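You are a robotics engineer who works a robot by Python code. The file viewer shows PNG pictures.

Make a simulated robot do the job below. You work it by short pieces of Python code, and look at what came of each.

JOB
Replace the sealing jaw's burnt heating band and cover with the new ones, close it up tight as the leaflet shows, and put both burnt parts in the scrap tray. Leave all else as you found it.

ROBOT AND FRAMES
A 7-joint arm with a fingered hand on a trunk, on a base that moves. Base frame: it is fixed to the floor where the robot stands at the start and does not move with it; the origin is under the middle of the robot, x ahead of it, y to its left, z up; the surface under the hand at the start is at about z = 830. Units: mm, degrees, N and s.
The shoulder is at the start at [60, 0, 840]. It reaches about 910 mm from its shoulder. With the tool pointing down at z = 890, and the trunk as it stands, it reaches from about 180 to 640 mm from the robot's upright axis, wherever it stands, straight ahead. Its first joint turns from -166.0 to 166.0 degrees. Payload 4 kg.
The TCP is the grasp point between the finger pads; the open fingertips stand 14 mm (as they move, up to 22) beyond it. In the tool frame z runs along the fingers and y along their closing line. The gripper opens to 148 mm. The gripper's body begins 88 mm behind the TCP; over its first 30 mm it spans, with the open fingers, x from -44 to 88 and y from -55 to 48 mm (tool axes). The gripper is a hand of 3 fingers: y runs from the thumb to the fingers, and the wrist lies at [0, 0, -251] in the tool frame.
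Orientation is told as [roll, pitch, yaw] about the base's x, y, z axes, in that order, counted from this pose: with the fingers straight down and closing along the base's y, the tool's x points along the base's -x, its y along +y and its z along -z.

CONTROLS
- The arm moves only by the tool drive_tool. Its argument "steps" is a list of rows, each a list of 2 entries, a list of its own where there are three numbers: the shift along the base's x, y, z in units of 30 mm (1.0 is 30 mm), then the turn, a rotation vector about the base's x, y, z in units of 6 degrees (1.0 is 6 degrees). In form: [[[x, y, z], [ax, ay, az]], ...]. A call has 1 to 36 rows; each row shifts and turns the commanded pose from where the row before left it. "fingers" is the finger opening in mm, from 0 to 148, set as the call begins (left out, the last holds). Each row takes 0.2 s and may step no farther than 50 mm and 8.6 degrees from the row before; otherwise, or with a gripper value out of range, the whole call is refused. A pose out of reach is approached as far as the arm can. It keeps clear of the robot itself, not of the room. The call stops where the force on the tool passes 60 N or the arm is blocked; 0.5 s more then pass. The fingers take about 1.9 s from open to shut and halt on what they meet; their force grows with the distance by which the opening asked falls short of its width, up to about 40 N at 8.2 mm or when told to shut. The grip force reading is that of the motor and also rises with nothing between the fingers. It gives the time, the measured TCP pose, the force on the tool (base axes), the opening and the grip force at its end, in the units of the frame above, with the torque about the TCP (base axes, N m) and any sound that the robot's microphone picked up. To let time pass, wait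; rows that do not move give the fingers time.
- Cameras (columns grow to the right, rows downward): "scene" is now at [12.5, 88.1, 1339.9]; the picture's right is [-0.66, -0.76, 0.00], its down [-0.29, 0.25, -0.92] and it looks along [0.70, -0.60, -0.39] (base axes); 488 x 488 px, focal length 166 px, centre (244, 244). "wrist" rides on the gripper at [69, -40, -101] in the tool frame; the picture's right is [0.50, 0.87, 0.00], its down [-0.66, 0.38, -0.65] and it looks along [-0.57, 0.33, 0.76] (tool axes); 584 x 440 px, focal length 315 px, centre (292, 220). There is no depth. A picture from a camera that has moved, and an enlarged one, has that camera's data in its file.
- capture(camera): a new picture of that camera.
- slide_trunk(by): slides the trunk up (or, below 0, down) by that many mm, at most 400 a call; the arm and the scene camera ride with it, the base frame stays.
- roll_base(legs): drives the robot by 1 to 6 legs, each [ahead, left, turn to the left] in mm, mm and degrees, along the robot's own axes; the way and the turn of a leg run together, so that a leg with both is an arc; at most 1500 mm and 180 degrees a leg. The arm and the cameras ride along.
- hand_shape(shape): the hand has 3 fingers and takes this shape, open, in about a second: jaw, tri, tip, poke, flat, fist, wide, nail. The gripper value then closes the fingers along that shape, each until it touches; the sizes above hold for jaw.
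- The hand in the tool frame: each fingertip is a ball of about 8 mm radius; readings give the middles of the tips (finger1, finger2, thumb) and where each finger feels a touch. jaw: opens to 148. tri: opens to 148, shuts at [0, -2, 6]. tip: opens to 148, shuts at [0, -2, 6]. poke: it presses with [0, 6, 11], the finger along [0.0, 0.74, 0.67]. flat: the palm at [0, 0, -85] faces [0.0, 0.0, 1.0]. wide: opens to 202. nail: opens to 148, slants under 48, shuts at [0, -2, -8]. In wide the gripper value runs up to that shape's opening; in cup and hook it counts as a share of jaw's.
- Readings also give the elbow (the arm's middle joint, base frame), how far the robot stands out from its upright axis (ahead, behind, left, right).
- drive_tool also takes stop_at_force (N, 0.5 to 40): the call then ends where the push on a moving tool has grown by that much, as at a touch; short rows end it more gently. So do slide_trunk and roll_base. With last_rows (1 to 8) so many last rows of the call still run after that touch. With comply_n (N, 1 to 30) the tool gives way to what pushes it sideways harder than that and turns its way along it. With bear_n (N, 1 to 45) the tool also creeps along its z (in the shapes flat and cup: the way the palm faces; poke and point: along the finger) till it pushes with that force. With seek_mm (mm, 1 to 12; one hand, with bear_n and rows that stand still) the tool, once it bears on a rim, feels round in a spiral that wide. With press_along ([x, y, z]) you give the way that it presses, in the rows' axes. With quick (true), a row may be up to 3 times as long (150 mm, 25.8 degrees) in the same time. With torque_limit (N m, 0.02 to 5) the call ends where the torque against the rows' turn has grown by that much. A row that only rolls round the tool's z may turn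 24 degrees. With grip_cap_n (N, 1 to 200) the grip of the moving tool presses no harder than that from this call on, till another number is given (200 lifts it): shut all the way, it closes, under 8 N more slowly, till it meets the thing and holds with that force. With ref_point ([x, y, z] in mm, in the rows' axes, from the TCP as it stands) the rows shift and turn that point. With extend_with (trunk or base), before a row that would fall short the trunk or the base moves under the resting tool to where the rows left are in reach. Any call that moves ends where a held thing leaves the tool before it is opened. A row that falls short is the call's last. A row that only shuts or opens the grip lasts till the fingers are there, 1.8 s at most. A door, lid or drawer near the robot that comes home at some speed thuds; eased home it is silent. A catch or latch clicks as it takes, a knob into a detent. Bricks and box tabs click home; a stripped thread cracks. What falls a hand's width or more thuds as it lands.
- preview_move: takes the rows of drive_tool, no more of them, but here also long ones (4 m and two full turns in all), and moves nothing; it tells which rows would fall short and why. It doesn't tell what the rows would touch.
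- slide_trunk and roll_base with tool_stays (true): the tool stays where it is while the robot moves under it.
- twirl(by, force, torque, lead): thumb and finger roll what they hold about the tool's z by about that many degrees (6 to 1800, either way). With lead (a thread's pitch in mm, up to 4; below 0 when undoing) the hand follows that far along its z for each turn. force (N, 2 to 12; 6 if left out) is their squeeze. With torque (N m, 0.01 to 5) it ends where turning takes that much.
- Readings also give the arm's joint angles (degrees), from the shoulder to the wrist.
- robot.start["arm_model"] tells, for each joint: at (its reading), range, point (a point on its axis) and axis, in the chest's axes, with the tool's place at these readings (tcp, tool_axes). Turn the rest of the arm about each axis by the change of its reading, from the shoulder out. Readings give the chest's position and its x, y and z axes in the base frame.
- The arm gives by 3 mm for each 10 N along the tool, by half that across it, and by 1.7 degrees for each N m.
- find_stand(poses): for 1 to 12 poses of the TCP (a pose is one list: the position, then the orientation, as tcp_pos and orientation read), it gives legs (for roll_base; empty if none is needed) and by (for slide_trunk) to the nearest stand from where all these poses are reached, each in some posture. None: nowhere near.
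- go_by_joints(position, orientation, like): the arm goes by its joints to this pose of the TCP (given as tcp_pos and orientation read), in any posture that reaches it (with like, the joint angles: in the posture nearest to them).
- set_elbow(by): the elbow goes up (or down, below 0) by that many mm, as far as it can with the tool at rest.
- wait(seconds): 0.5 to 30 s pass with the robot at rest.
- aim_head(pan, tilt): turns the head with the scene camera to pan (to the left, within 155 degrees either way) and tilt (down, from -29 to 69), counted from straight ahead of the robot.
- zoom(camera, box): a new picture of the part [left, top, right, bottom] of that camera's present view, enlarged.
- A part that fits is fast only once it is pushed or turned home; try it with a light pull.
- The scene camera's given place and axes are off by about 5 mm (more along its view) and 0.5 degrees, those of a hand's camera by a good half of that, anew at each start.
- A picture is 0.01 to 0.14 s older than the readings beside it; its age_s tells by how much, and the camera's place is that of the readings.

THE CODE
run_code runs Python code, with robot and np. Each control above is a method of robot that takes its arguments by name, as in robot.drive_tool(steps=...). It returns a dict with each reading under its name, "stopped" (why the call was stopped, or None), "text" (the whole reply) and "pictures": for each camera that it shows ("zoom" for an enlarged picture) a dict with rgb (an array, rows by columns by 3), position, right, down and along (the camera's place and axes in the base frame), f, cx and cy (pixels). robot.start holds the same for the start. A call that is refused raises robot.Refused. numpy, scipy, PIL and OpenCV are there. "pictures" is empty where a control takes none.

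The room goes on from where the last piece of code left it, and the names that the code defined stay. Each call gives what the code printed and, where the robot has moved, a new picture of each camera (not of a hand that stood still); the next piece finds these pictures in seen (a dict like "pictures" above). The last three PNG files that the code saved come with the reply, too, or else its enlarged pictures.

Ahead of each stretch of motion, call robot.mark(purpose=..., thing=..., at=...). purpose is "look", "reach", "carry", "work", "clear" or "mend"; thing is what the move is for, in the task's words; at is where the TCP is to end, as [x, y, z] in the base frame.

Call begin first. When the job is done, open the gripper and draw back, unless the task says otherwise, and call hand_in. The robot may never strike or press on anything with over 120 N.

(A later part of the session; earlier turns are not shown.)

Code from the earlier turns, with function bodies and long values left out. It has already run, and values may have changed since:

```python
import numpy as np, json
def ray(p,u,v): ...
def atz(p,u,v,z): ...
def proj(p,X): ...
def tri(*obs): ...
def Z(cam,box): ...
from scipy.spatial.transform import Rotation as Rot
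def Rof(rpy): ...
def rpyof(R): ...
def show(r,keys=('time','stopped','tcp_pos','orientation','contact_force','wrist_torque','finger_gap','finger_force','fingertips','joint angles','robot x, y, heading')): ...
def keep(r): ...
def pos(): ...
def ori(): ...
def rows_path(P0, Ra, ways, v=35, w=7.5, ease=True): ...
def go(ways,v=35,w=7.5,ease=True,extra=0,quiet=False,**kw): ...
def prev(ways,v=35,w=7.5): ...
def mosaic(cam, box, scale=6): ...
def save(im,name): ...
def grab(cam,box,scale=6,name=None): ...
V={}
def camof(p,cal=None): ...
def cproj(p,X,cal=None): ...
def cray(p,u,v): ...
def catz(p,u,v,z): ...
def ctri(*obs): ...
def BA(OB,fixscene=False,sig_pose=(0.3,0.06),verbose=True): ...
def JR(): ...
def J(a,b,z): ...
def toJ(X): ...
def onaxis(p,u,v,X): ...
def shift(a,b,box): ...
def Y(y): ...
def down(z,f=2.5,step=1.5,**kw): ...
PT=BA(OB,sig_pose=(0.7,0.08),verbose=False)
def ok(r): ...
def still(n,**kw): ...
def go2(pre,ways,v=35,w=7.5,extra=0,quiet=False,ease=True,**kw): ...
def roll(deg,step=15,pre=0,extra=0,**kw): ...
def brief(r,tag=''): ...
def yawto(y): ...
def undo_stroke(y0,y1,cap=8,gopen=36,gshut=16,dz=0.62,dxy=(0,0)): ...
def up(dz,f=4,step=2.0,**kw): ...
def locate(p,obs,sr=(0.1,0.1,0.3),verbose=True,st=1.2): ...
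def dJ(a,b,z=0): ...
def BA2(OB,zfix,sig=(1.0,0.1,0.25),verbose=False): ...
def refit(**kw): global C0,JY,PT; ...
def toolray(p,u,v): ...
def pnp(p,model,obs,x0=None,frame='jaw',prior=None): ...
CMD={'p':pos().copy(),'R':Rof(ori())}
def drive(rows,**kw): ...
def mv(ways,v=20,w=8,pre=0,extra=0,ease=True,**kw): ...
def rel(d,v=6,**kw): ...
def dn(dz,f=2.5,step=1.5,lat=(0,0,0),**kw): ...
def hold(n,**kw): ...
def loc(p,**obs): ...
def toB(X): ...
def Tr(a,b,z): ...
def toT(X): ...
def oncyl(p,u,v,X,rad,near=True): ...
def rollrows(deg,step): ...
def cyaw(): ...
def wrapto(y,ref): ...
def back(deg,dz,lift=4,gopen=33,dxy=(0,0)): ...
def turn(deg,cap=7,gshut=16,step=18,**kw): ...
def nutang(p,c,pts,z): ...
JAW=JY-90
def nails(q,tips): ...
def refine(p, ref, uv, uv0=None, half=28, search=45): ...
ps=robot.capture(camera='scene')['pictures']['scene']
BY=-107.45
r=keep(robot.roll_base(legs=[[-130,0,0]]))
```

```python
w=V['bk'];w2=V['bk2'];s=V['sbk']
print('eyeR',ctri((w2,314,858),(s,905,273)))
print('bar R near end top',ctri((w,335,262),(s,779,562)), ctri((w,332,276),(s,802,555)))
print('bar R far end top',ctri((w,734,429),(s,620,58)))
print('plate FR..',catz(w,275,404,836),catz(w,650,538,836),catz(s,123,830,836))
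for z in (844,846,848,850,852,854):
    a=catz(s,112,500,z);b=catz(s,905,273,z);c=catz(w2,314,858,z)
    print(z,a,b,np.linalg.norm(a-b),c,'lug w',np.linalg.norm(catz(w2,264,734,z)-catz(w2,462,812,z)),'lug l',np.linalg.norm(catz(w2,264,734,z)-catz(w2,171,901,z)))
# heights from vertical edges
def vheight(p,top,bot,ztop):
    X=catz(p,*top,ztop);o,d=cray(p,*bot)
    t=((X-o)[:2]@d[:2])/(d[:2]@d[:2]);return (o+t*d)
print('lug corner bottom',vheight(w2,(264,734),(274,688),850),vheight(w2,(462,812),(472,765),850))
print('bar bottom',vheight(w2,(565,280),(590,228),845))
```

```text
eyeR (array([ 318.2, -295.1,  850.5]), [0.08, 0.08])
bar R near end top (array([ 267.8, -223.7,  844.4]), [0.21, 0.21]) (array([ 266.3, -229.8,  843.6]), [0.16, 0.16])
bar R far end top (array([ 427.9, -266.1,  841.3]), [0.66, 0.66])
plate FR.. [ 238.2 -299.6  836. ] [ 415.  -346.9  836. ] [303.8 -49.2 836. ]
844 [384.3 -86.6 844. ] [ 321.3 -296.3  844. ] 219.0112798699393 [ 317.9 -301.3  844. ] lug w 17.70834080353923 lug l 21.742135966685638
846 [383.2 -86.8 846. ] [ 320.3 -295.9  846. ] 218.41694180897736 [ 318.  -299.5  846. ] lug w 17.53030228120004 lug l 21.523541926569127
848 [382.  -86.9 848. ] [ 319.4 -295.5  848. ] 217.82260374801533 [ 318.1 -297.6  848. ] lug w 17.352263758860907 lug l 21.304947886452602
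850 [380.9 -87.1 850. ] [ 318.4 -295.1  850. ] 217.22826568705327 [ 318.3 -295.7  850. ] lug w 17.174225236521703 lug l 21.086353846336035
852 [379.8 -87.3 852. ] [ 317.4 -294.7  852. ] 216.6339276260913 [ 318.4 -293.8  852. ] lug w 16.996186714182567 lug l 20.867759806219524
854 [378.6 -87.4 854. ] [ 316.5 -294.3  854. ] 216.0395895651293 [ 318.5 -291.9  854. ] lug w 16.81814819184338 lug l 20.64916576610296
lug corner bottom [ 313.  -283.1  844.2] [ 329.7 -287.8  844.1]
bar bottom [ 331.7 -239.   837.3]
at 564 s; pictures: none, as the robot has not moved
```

```python
BC=np.array([349.6,-191.2,0]);BY=-106.7
def Bn(a,b,z):
    t=np.radians(BY+90);return BC+np.array([np.cos(t)*a-np.sin(t)*b,np.sin(t)*a+np.cos(t)*b,z])
def toN(X):
    t=np.radians(BY+90);d=np.array(X)-BC;return np.array([np.cos(t)*d[0]+np.sin(t)*d[1],-np.sin(t)*d[0]+np.cos(t)*d[1],X[2]])
r=ok(mv([(Bn(4.5,0,868),Y(BY))],v=11,fingers=28,grip_cap_n=5,extra=1));show(r)
V['bl']=grab('wrist',[0,0,584,440],2,'w.png')
V['sbl']=grab('scene',[178,232,238,282],18,'s.png')
```

```text
566.1 [354.0, -193.7, 869.8] [-0.2, 0.2, -106.4] F [0.5, 0.4, -0.2] T -0.02 gap 32.1 5.2  
time: 566.1
tcp_pos: [354.0, -193.7, 869.8]
orientation: [-0.2, 0.2, -106.4]
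contact_force: [0.5, 0.4, -0.2]
wrist_torque: [0.02, -0.01, -0.02]
finger_gap: 32.1
finger_force: 5.2
fingertips: [[18.0, 10.3, 4.9], [-16.1, 9.7, 4.9], [0.0, -24.4, 5.9]]
joint angles: [-13.7, 28.2, -2.1, 133.7, 4.0, 18.2, 24.7]
joints allow a turn about the tool's z of: [210.0, -260.0]
robot x, y, heading: [-27.2, -261.2, 0.1]
at 566 s; pictures: scene, wrist, w.png, s.png
```

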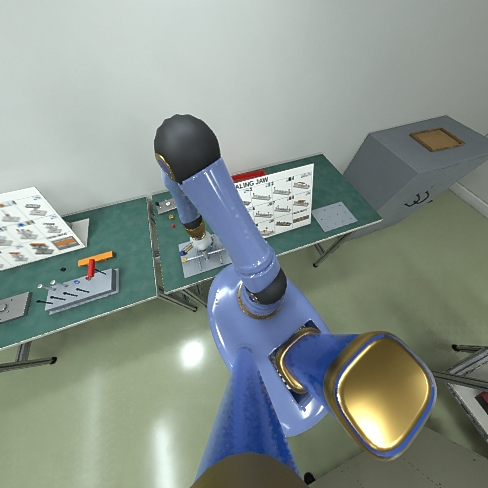

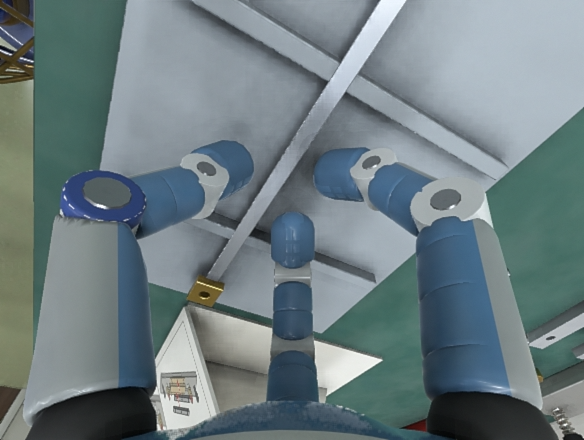

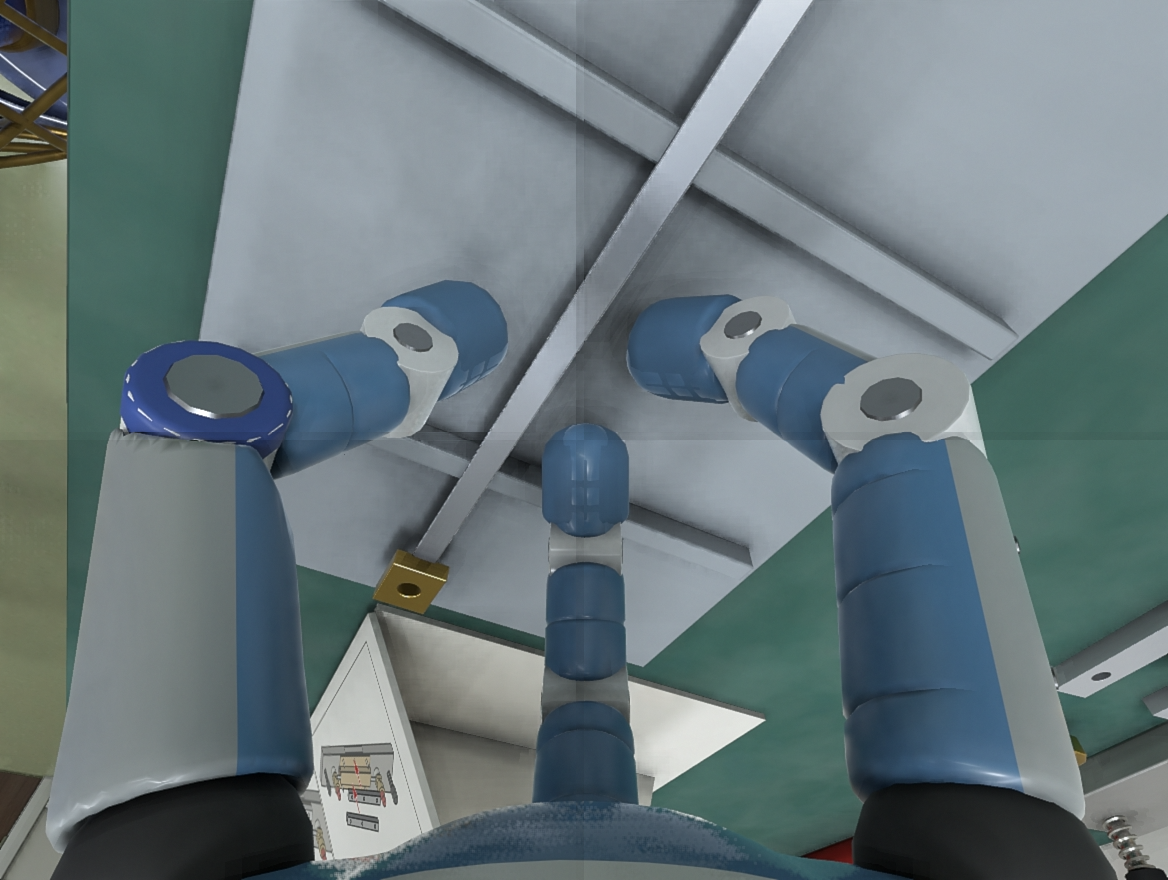

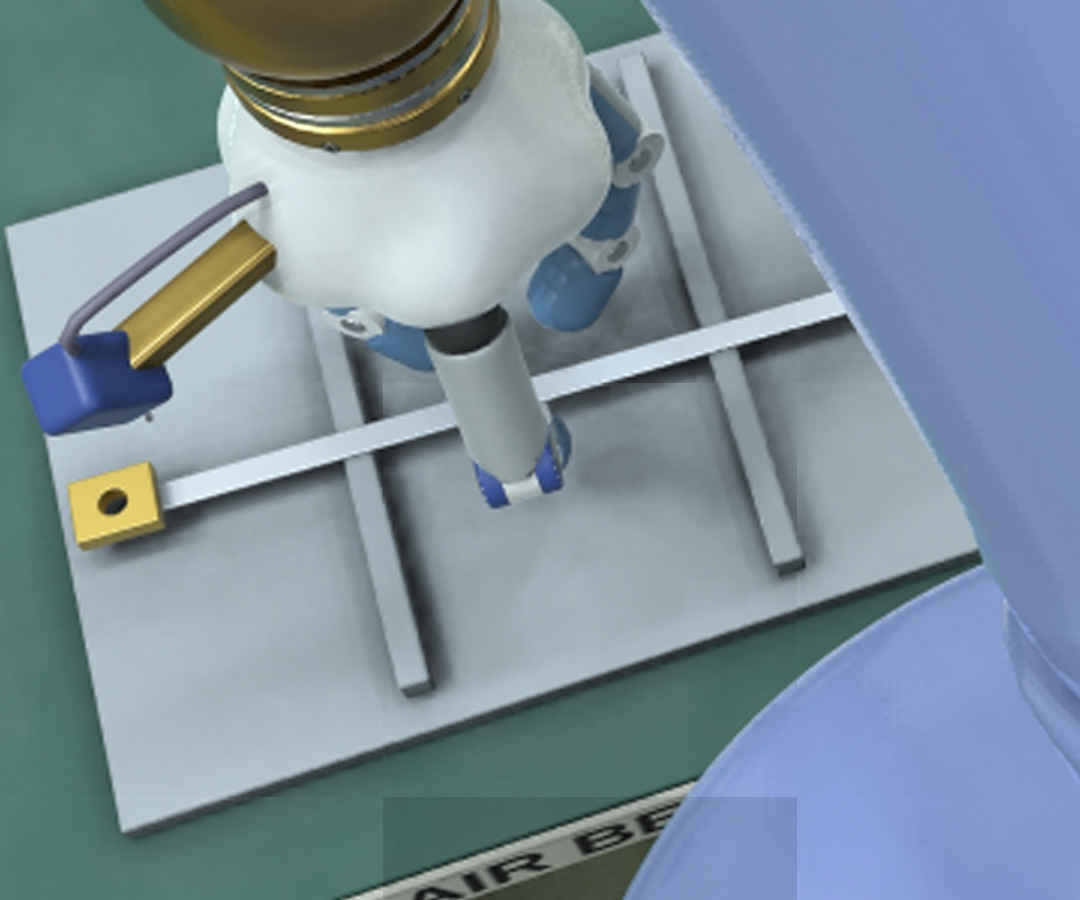

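```python
w=V['bl'];w0=V['bk']
print('eyeR',ctri((w,408,590),(V['bk2'],314,858)),catz(w,408,590,850.3))
print('barL far',ctri((w,1017,336),(w0,921,223)),ctri((w,992,360),(w0,903,241)))
print('plate corner',ctri((w,642,667),(w0,650,538)))
def tt(p,X): return Rof(p['ori']).T@(X-p['tcp'])
for z in (844,845,846):
  print(z)
  for uv in [(757,0),(812,0),(678,127),(716,150),(656,162),(692,184),(416,553),(439,561)]:
    X=catz(w,*uv,z);print('  ',uv,toN(X),tt(w,X))
print(toN(pos()),toN(CMD['p']))
```

```text
eyeR (array([ 318.8, -296. ,  849.8]), [0.58, 0.58]) [ 319.5 -295.4  850.3]
barL far (array([ 450.8, -167.3,  846.9]), [0.73, 0.73]) (array([ 446.6, -173. ,  850. ]), [0.71, 0.71])
plate corner (array([ 415. , -345.7,  837. ]), [0.39, 0.39])
844
   (757, 0) [ -3.4  72.2 844. ] [73.3 -7.8 26.1]
   (812, 0) [  4.7  76.9 844. ] [77.9  0.3 26.1]
   (678, 127) [ -3.2  49.2 844. ] [50.3 -7.8 26. ]
   (716, 150) [  5.6  49.6 844. ] [50.6  1.  26. ]
   (656, 162) [ -3.3  41.9 844. ] [42.9 -7.9 26. ]
   (692, 184) [  5.4  42.  844. ] [43.   0.8 25.9]
   (416, 553) [ -1.7 -97.1 844. ] [-96.1  -7.1  25.5]
   (439, 561) [  6.2 -97.2 844. ] [-96.2   0.9  25.5]
845
   (757, 0) [ -3.6  72.2 845. ] [73.3 -8.1 25.1]
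   (812, 0) [  4.4  76.9 845. ] [77.9 -0.1 25.1]
   (678, 127) [ -3.5  49.4 845. ] [50.5 -8.1 25. ]
   (716, 150) [  5.2  49.7 845. ] [50.8  0.7 25. ]
   (656, 162) [ -3.5  42.1 845. ] [43.2 -8.1 25. ]
   (692, 184) [  5.1  42.2 845. ] [43.3  0.5 24.9]
   (416, 553) [ -2.  -95.9 845. ] [-94.8  -7.3  24.5]
   (439, 561) [  5.9 -95.9 845. ] [-94.9   0.5  24.5]
846
   (757, 0) [ -3.8  72.2 846. ] [73.3 -8.3 24.1]
   (812, 0) [  4.1  76.8 846. ] [77.8 -0.4 24.1]
   (678, 127) [ -3.7  49.6 846. ] [50.7 -8.3 24. ]
   (716, 150) [  4.9  49.9 846. ] [50.9  0.4 24. ]
   (656, 162) [ -3.7  42.3 846. ] [43.4 -8.4 24. ]
   (692, 184) [  4.8  42.4 846. ] [43.5  0.2 24. ]
   (416, 553) [ -2.2 -94.6 846. ] [-93.5  -7.6  23.5]
   (439, 561) [  5.6 -94.6 846. ] [-93.6   0.2  23.5]
[  4.9  -1.1 869.8] [  4.5   0.  868. ]
at 566 s; pictures: none, as the robot has not moved
```

```python
r=ok(rel([0,0,-13],v=6))
r=dn(9,f=2.5,step=1.2)
V['bm']=grab('wrist',[140,60,440,300],4,'w.png')
```

```text
567.2 [353.8, -193.4, 857.1] [-0.2, 0.2, -106.4] F [0.8, 0.2, -0.4] T -0.02 gap 28.5 0.0  
time: 569.1
tcp_pos: [353.0, -193.4, 850.3]
orientation: [-0.1, 0.1, -106.4]
contact_force: [-0.3, -0.4, 0.4]
wrist_torque: [-0.01, 0.05, -0.02]
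finger_gap: 29.1
finger_force: 0.1
fingertips: [[18.4, 11.0, 5.5], [-19.3, 10.8, 6.4], [-0.8, -21.5, 6.4]]
touch: [-, [-17.6, 11.8, 14.7], -]
joint angles: [-13.4, 31.6, -1.7, 133.4, 4.2, 15.0, 24.4]
joints allow a turn about the tool's z of: [210.0, -270.0]
robot x, y, heading: [-27.2, -261.2, 0.1]
stopped in row 7: the force on the tool changed by as much as was asked; the commanded pose now lies on the row's line, as far along as the tool got
at 569 s; pictures: scene, wrist, w.png
```

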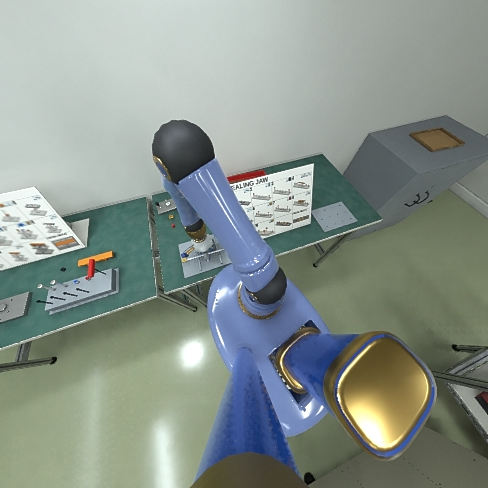

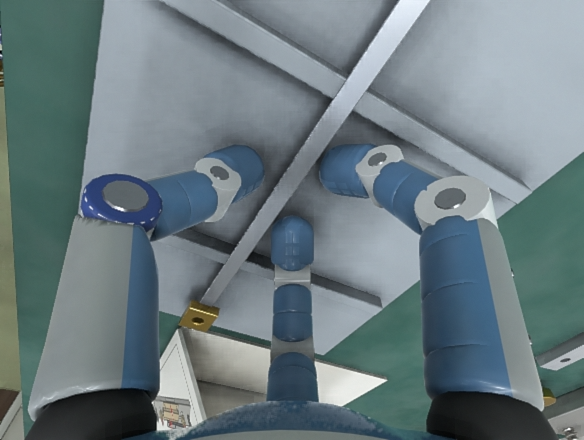

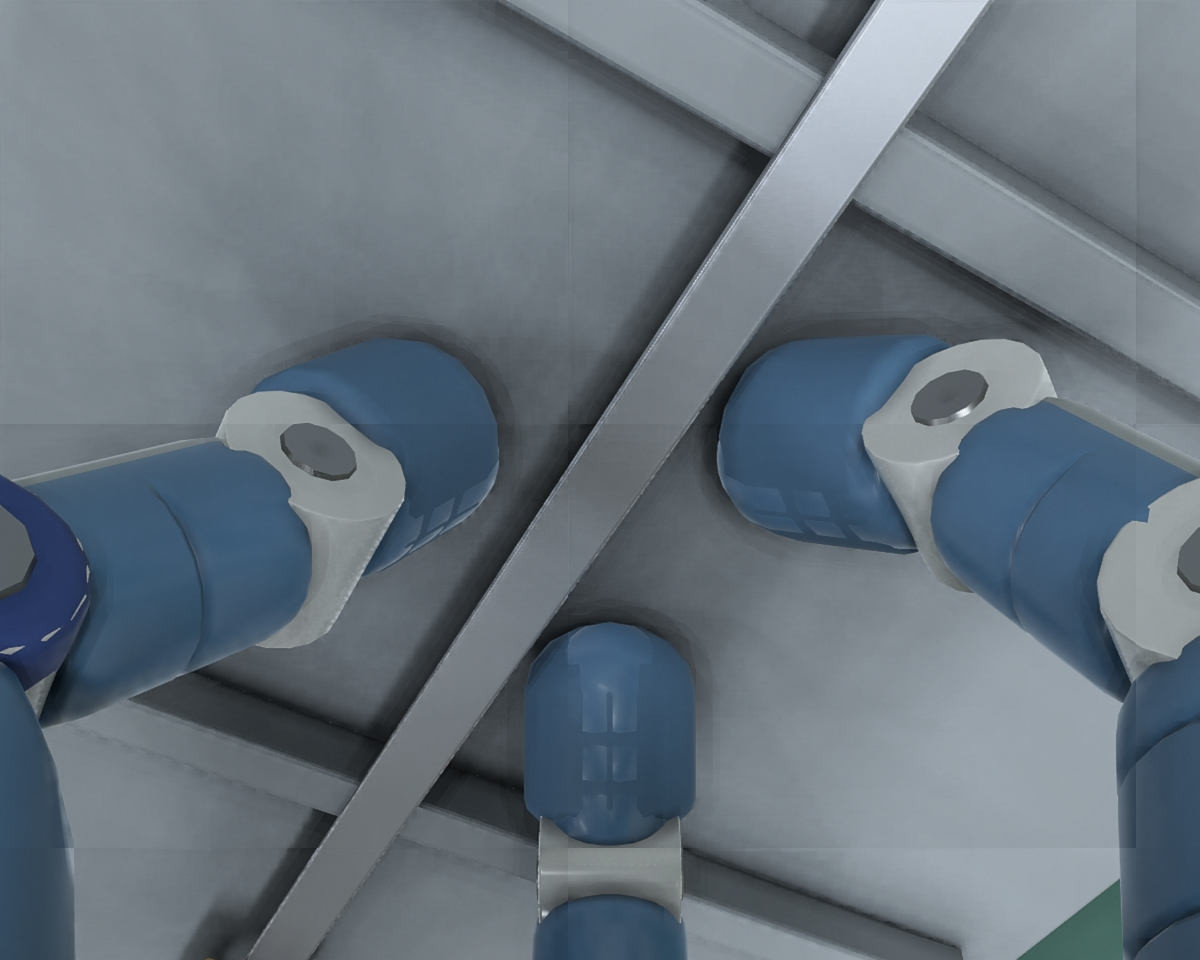

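```python
r=hold(5,fingers=4,grip_cap_n=5)
V['bn']=grab('wrist',[140,60,440,300],4,'w.png')
```

```text
time: 570.8
tcp_pos: [353.2, -193.4, 850.3]
orientation: [-0.2, 0.2, -106.4]
contact_force: [-0.3, 0.2, 0.4]
mean force: [0.1, 0.17, 0.97]
wrist_torque: [0.01, 0.0, -0.01]
finger_gap: 10.9
finger_force: 5.0
fingertips: [[9.0, 7.1, 5.2], [-8.6, 7.4, 5.2], [0.1, -13.7, 6.4]]
touch: [[9.1, 0.7, 4.6], [-9.4, 0.2, 4.9], [-0.3, -8.6, 7.4]]
joint angles: [-13.3, 31.6, -1.7, 133.4, 4.3, 15.1, 24.4]
joints allow a turn about the tool's z of: [210.0, -270.0]
robot x, y, heading: [-27.2, -261.2, 0.1]
at 571 s; pictures: scene, wrist, w.png
```

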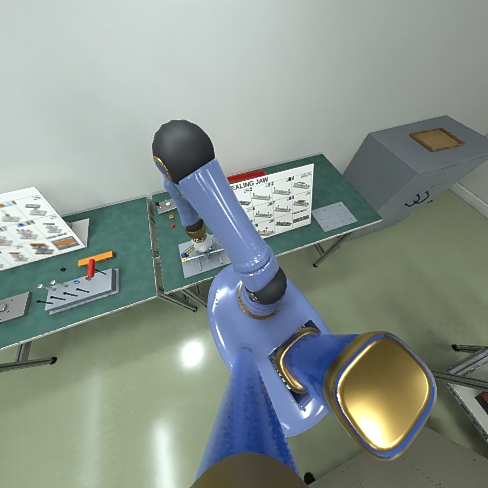

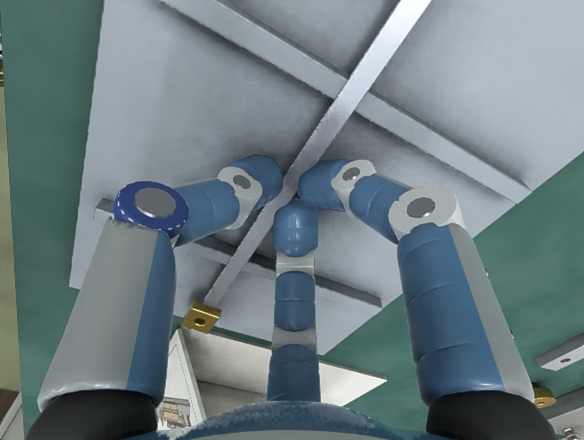

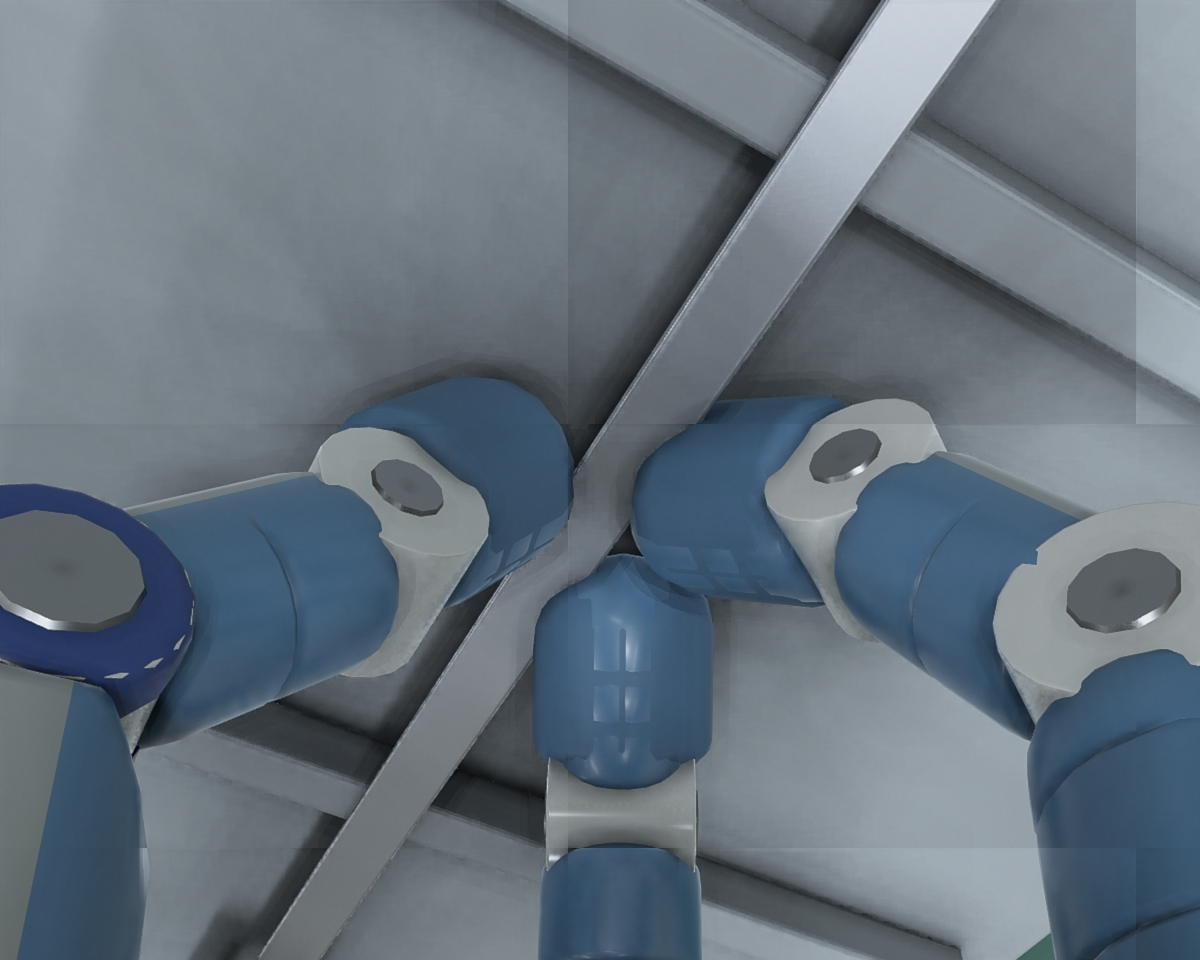

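```python
robot.mark(purpose='carry',thing='new band',at=list(map(float,J(4,0,866))))
r=mv([(CMD['p']+[0,0,28],None)],v=6);show(r)
V['bo']=grab('wrist',[0,0,584,440],2,'w.png')
```

```text
572.5 [353.2, -193.1, 881.0] [-0.1, 0.2, -106.4] F [0.5, 0.0, -1.3] T 0.02 gap 11.6 5.0  
time: 572.5
tcp_pos: [353.2, -193.1, 881.0]
orientation: [-0.1, 0.2, -106.4]
contact_force: [0.5, 0.0, -1.3]
wrist_torque: [-0.03, -0.02, 0.02]
finger_gap: 11.6
finger_force: 5.0
fingertips: [[9.7, 6.2, 5.0], [-9.1, 6.4, 5.8], [0.1, -13.7, 6.4]]
touch: [[9.1, 0.2, 5.8], [-8.4, -0.1, 5.4], [0.5, -8.3, 6.6]]
joint angles: [-14.0, 26.2, -2.5, 133.9, 3.8, 20.0, 24.8]
joints allow a turn about the tool's z of: [210.0, -260.0]
robot x, y, heading: [-27.2, -261.2, 0.1]
at 573 s; pictures: scene, wrist, w.png
```

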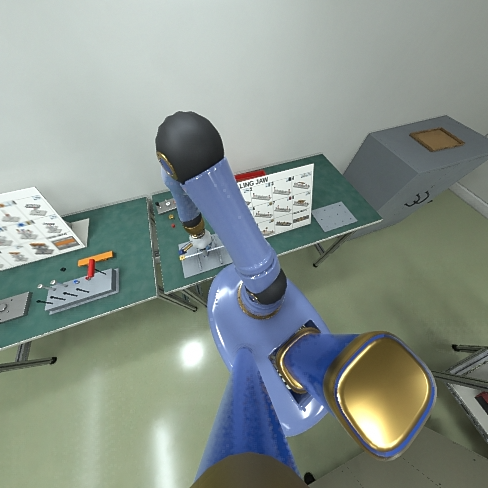

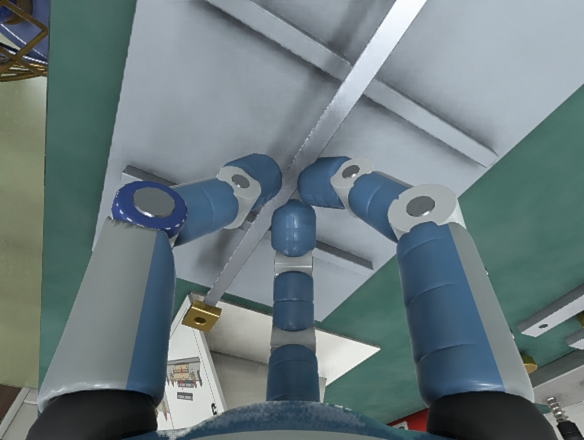

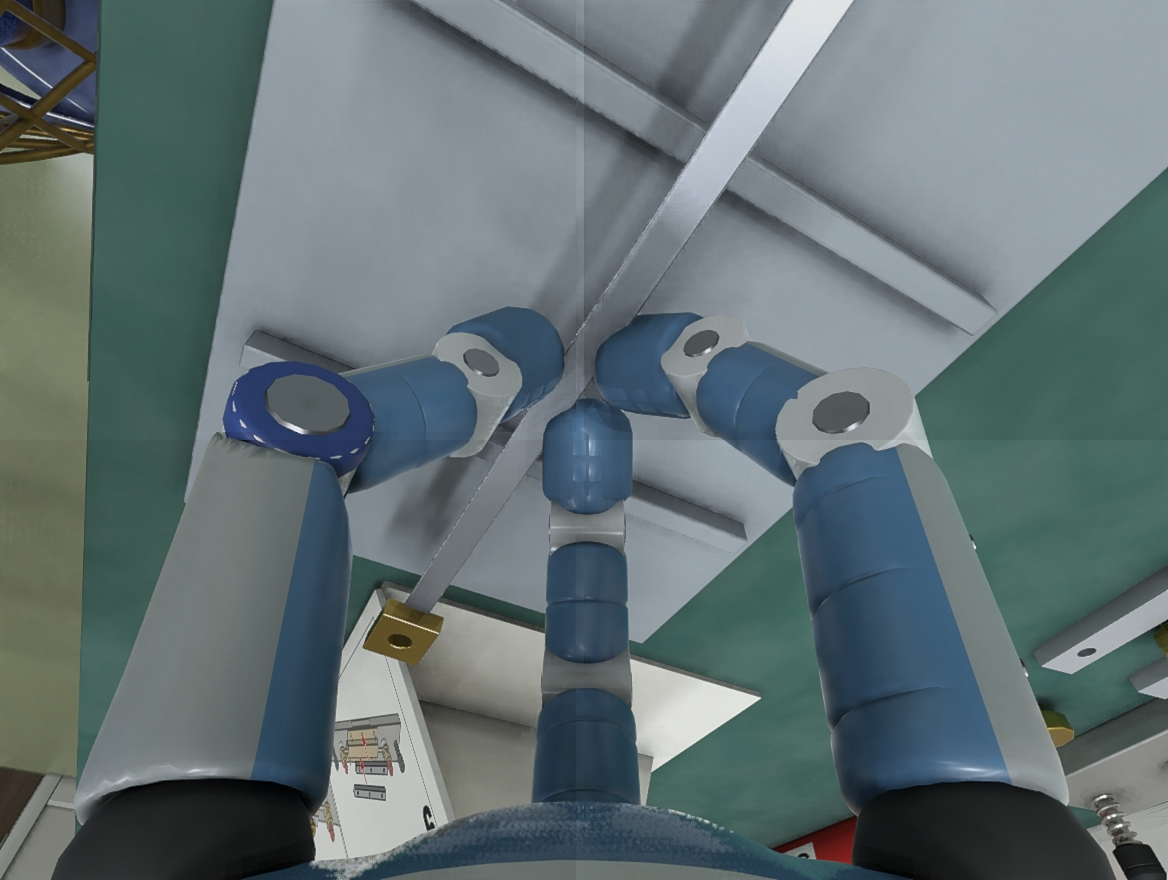

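```python
r=ok(keep(robot.roll_base(legs=[[129,0,0]])));show(r)
CMD['p']=pos().copy();CMD['R']=Rof(ori())
assert r['finger_gap']>8
r=mv([([600,-232,908],Y(-102)),(J(-20,0,908),Y(JAW)),(J(4,0,905),Y(JAW))],v=20);show(r)
V['bp']=grab('wrist',[0,0,584,440],2,'w.png')
V['sbp']=grab('scene',[160,185,220,240],18,'s.png')
```

```text
time: 574.1
tcp_pos: [483.1, -193.3, 880.4]
orientation: [-0.1, 0.2, -106.5]
contact_force: [-0.1, -0.2, -0.3]
wrist_torque: [0.01, -0.01, 0.01]
finger_gap: 11.6
finger_force: 5.2
fingertips: [[9.7, 6.2, 5.0], [-9.1, 6.4, 5.8], [0.1, -13.7, 6.4]]
touch: [[9.7, 0.1, 5.1], [-8.6, -0.7, 5.2], [-0.1, -8.1, 5.9]]
joint angles: [-14.0, 26.3, -2.5, 133.8, 3.8, 20.0, 24.8]
robot x, y, heading: [103.1, -263.3, 0.1]
 577.7 [733.8, -269.0, 905.4] [-0.1, -0.2, -98.6] F [-0.7, 0.8, -1.3] T -0.02 gap 11.6 5.0  
time: 577.7
tcp_pos: [733.8, -269.0, 905.4]
orientation: [-0.1, -0.2, -98.6]
contact_force: [-0.7, 0.8, -1.3]
wrist_torque: [-0.02, 0.02, -0.02]
finger_gap: 11.6
finger_force: 5.0
fingertips: [[9.4, 5.9, 5.0], [-9.1, 6.4, 5.8], [0.1, -13.7, 6.4]]
touch: [[9.2, 0.6, 5.4], [-8.8, -0.7, 4.7], [0.0, -7.9, 5.5]]
joint angles: [0.0, 52.1, -1.2, 73.5, 0.9, 54.6, 7.3]
joints allow a turn about the tool's z of: [190.0, -210.0]
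robot x, y, heading: [102.9, -263.3, 0.1]
at 578 s; pictures: scene, wrist, w.png, s.png
```

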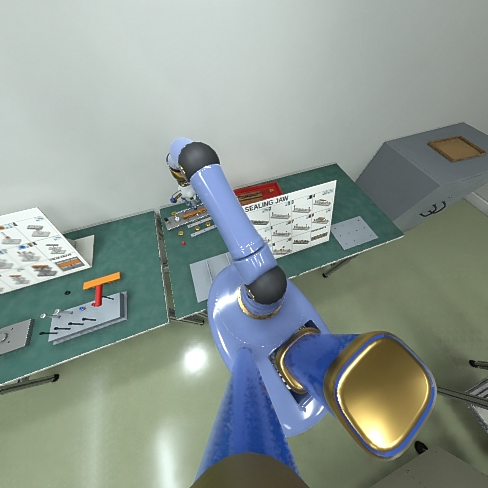

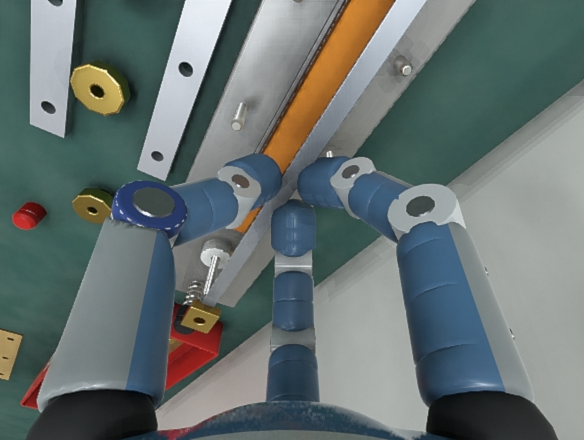

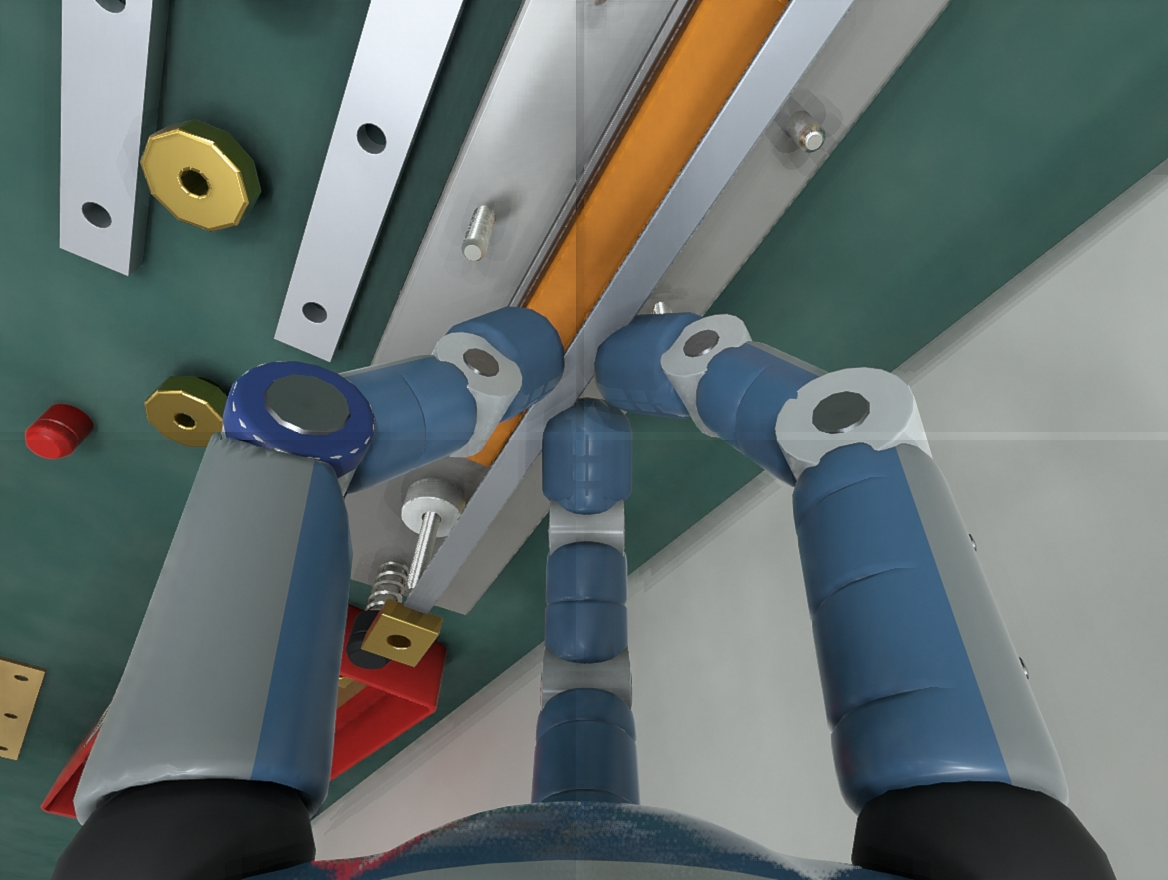

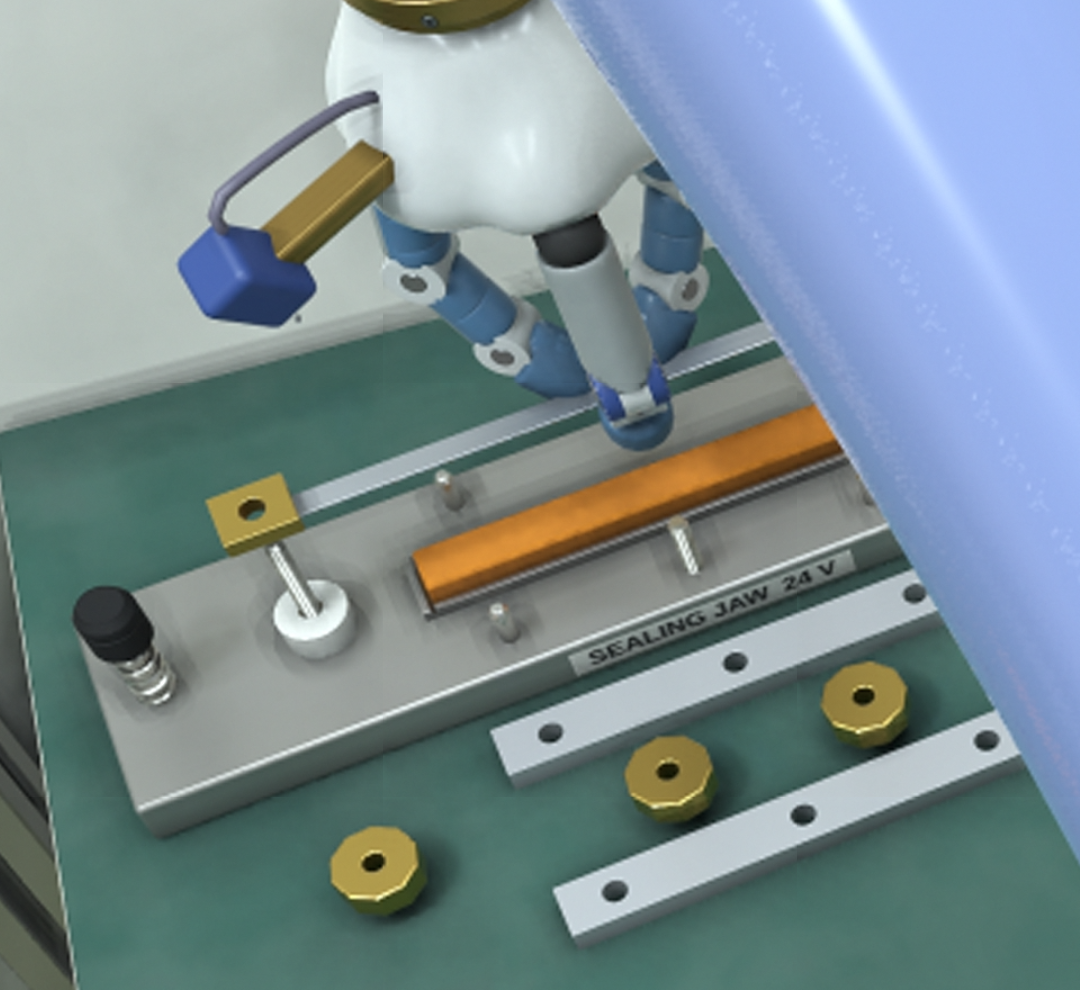

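```python
V['bp2']=grab('wrist',[160,230,250,340],10,'w.png')
V['sbp2']=grab('scene',[163,208,187,228],48,'s.png')
V['bp3']=grab('wrist',[220,0,440,140],5,'w2.png')
```

```text
at 578 s; pictures: w.png, s.png, w2.png
```

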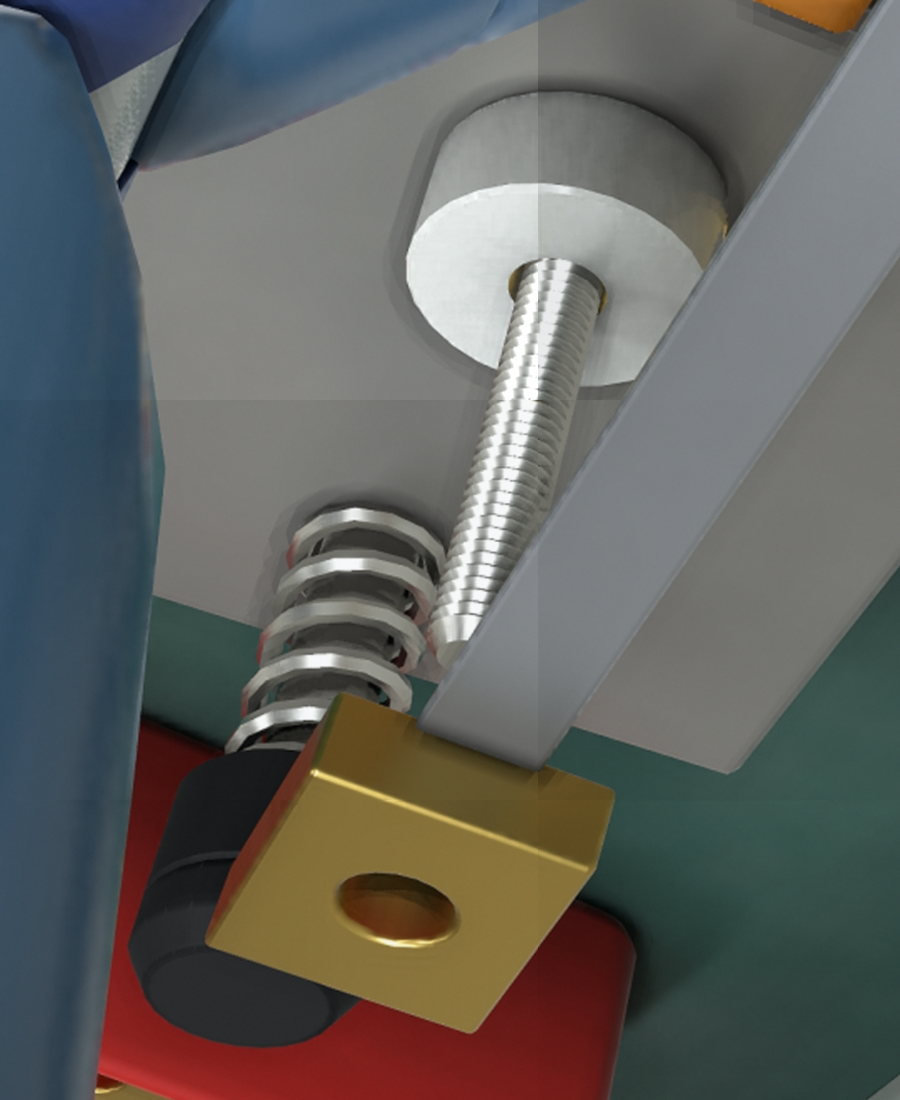

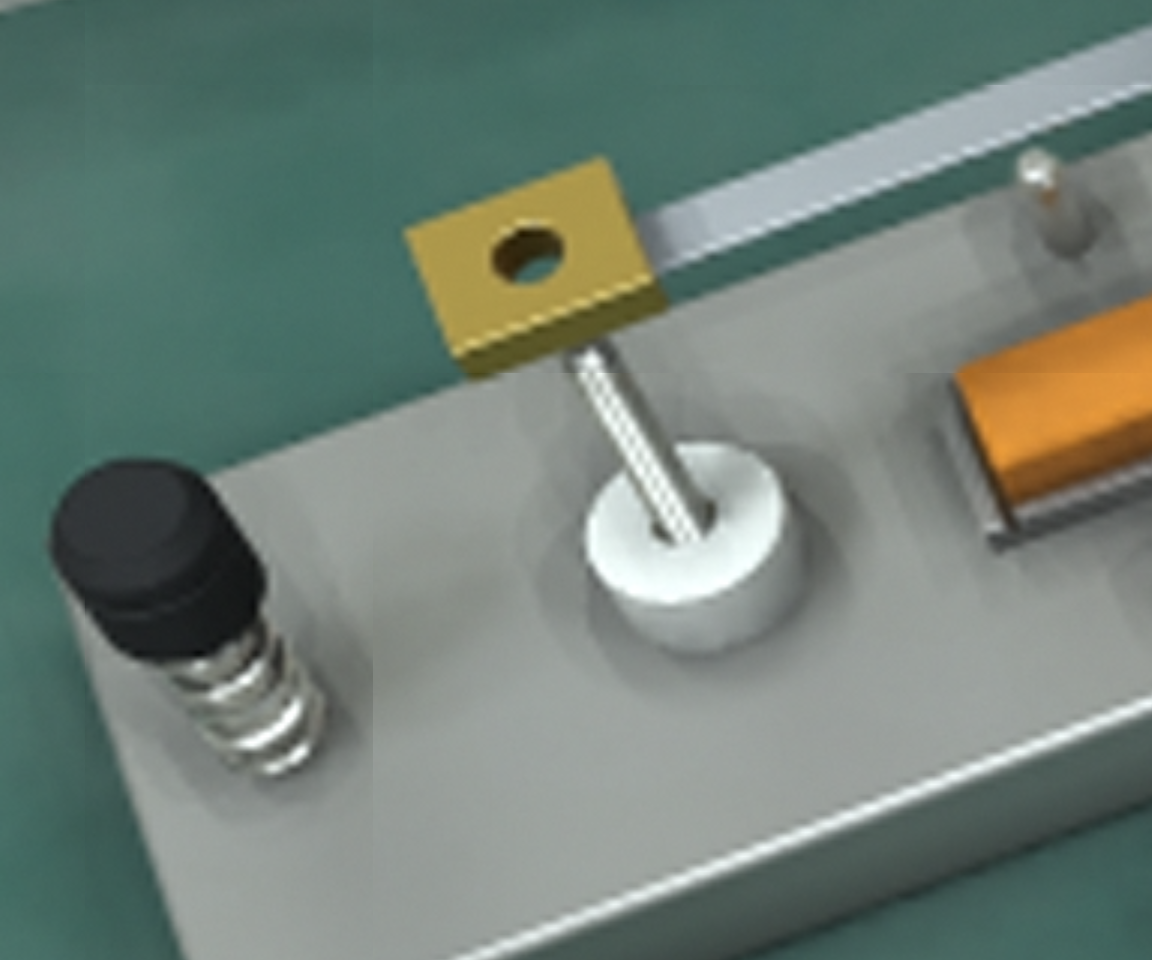

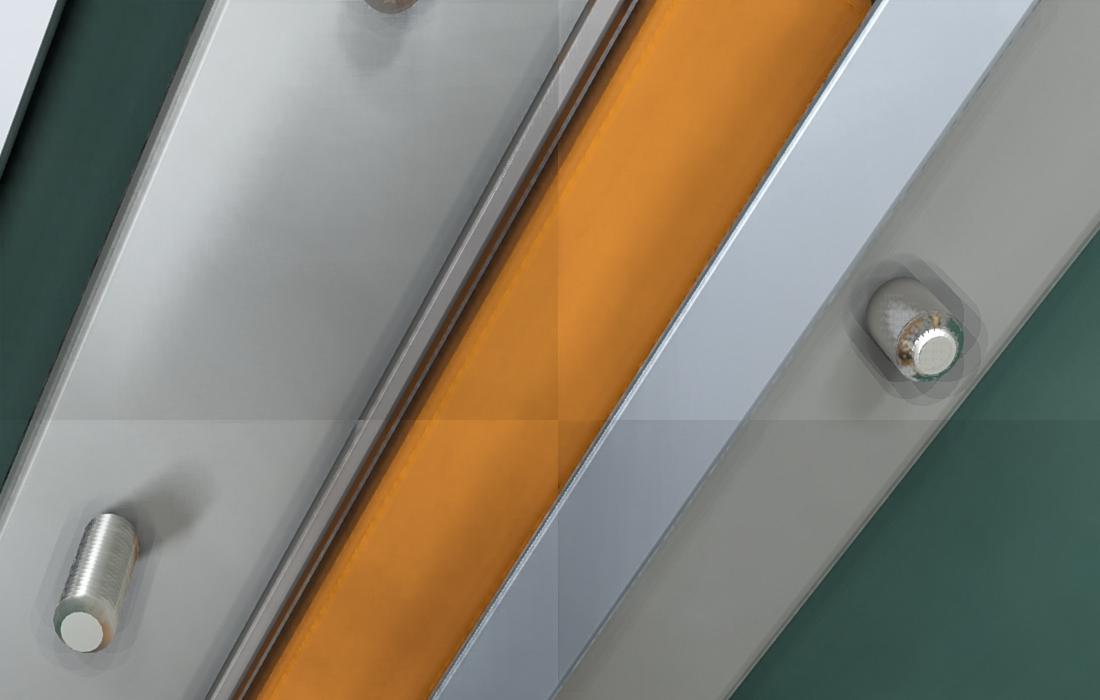

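```python
def sub(p,box,scale,u,v,to=2):  # zoom px -> px of the x2 full picture
    return ((box[0]+(u+.5)/scale)*to-.5,(box[1]+(v+.5)/scale)*to-.5)
b2=[160,230];b3=[220,0]
PT['insR']=J(0,-108.2,855.7);PT['insL']=J(0,108.2,855.7)
q=loc(V['bp'],studF=sub(0,b3,5,82,632),pBL=sub(0,b3,5,937,352),insR=sub(0,b2,10,558,287))
print('studR top proj',cproj(q,PT['studR']), sub(0,b2,10,466,655))
def ontool(q,u,v,zt):
    o,d=cray(q,u,v);n=q['R'][:,2];t=(zt-(o-q['TCP'])@n)/(d@n);return o+t*d
for zt in (-1,0,1):
    X=ontool(q,*sub(0,b2,10,397,908),zt);print('eyeR',zt,toJ(X),q['R'].T@(X-q['TCP']))
for zt in (4.5,5.5):
  for uv,b,sc in [((876,0),b3,5),((1036,0),b3,5),((434,700),b3,5),((553,700),b3,5),((422,724),b2,10),((547,765),b2,10)]:
    X=ontool(q,*sub(0,b,sc,*uv),zt);print(zt,toJ(X),q['R'].T@(X-q['TCP']))
s=V['sbp2']
print('scene insL',toJ(catz(s,683,521,855.7)),'studL top',toJ(catz(s,586,346,887.5)),'blkL',toJ(catz(s,122,519,886.3)),'pBL',toJ(catz(s,1036,168,859.3)))
for z in (903,904,905,906): print('eyeL',toJ(catz(s,528,254,z)))
```

```text
shift [-0.37, -0.63, -0.08, -0.02, 0.01, 0.1] res [0.4, -0.2, -0.6, -0.1, 0.0, 0.7] 
 true tcp (jaw) [  2.5  -1.8 905.3] rpy [ -0.1  -0.2 -98.5]
 true - cmd (jaw axes) [-1.5 -1.8  0.3]
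studR top proj [413.4 591.2] (412.8, 590.6)
eyeR -1 [  -0.6 -106.6  906.7] [-104.8   -2.7   -1. ]
eyeR 0 [  -0.3 -108.4  905.7] [-106.5   -2.3    0. ]
eyeR 1 [   0.1 -110.1  904.7] [-108.3   -2.     1. ]
4.5 [ -5.7  73.7 900.5] [75.5 -8.6  4.5]
4.5 [  2.1  78.2 900.5] [80.1 -0.8  4.5]
4.5 [ -4.9  24.4 900.7] [26.2 -7.6  4.5]
4.5 [  2.8  28.9 900.7] [30.7  0.1  4.5]
4.5 [ -4.  -95.9 901.2] [-94.1  -6.1   4.5]
4.5 [  3.9 -96.2 901.2] [-94.3   1.8   4.5]
5.5 [ -5.5  73.8 899.5] [75.6 -8.3  5.5]
5.5 [  2.5  78.3 899.5] [80.2 -0.4  5.5]
5.5 [ -4.6  24.  899.7] [25.8 -7.3  5.5]
5.5 [  3.2  28.5 899.7] [30.3  0.5  5.5]
5.5 [ -3.7 -97.4 900.2] [-95.6  -5.8   5.5]
5.5 [  4.3 -97.7 900.2] [-95.9   2.2   5.5]
scene insL [  0.8 108.9 855.7] studL top [  0.2 108.3 887.5] blkL [  0.9 159.5 886.3] pBL [ 28.3  58.4 859.3]
eyeL [  0.7 108.6 903. ]
eyeL [ -0.2 108.5 904. ]
eyeL [ -1.2 108.4 905. ]
eyeL [ -2.1 108.3 906. ]
at 578 s; pictures: none, as the robot has not moved
```

```python
def rel2(da,db,dz,dyaw=0,v=4,**kw):
    Rn=Rot.from_euler('z',dyaw,degrees=True).as_matrix()@CMD['R']
    return mv([(CMD['p']+dJ(da,db,dz),list(rpyof(Rn)))],v=v,**kw)
print(rpyof(CMD['R']))
r=rel2(0.9,0,-10,-0.5);show(r)
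V['bq']=grab('wrist',[0,0,584,440],2)
V['bq2']=grab('wrist',[160,230,250,340],10,'w.png')
V['sbq2']=grab('scene',[163,208,187,228],48,'s.png')
V['bq3']=grab('wrist',[220,0,440,140],5,'w2.png')
```

```text
[  0.    0.  -98.3]
 578.7 [734.6, -269.4, 895.7] [-0.1, -0.2, -99.0] F [0.1, 0.4, -0.6] T 0.0 gap 11.6 4.6  
time: 578.7
tcp_pos: [734.6, -269.4, 895.7]
orientation: [-0.1, -0.2, -99.0]
contact_force: [0.1, 0.4, -0.6]
wrist_torque: [-0.03, 0.01, 0.0]
finger_gap: 11.6
finger_force: 4.6
fingertips: [[9.4, 5.9, 5.0], [-9.1, 6.4, 5.8], [0.1, -13.7, 6.4]]
touch: [[9.2, 0.9, 4.7], [-9.1, -1.1, 5.2], [0.2, -7.7, 7.0]]
joint angles: [-0.1, 53.0, -1.3, 73.6, 1.0, 53.4, 7.7]
joints allow a turn about the tool's z of: [190.0, -210.0]
robot x, y, heading: [102.9, -263.3, 0.1]
at 579 s; pictures: scene, wrist, w.png, s.png, w2.png
```

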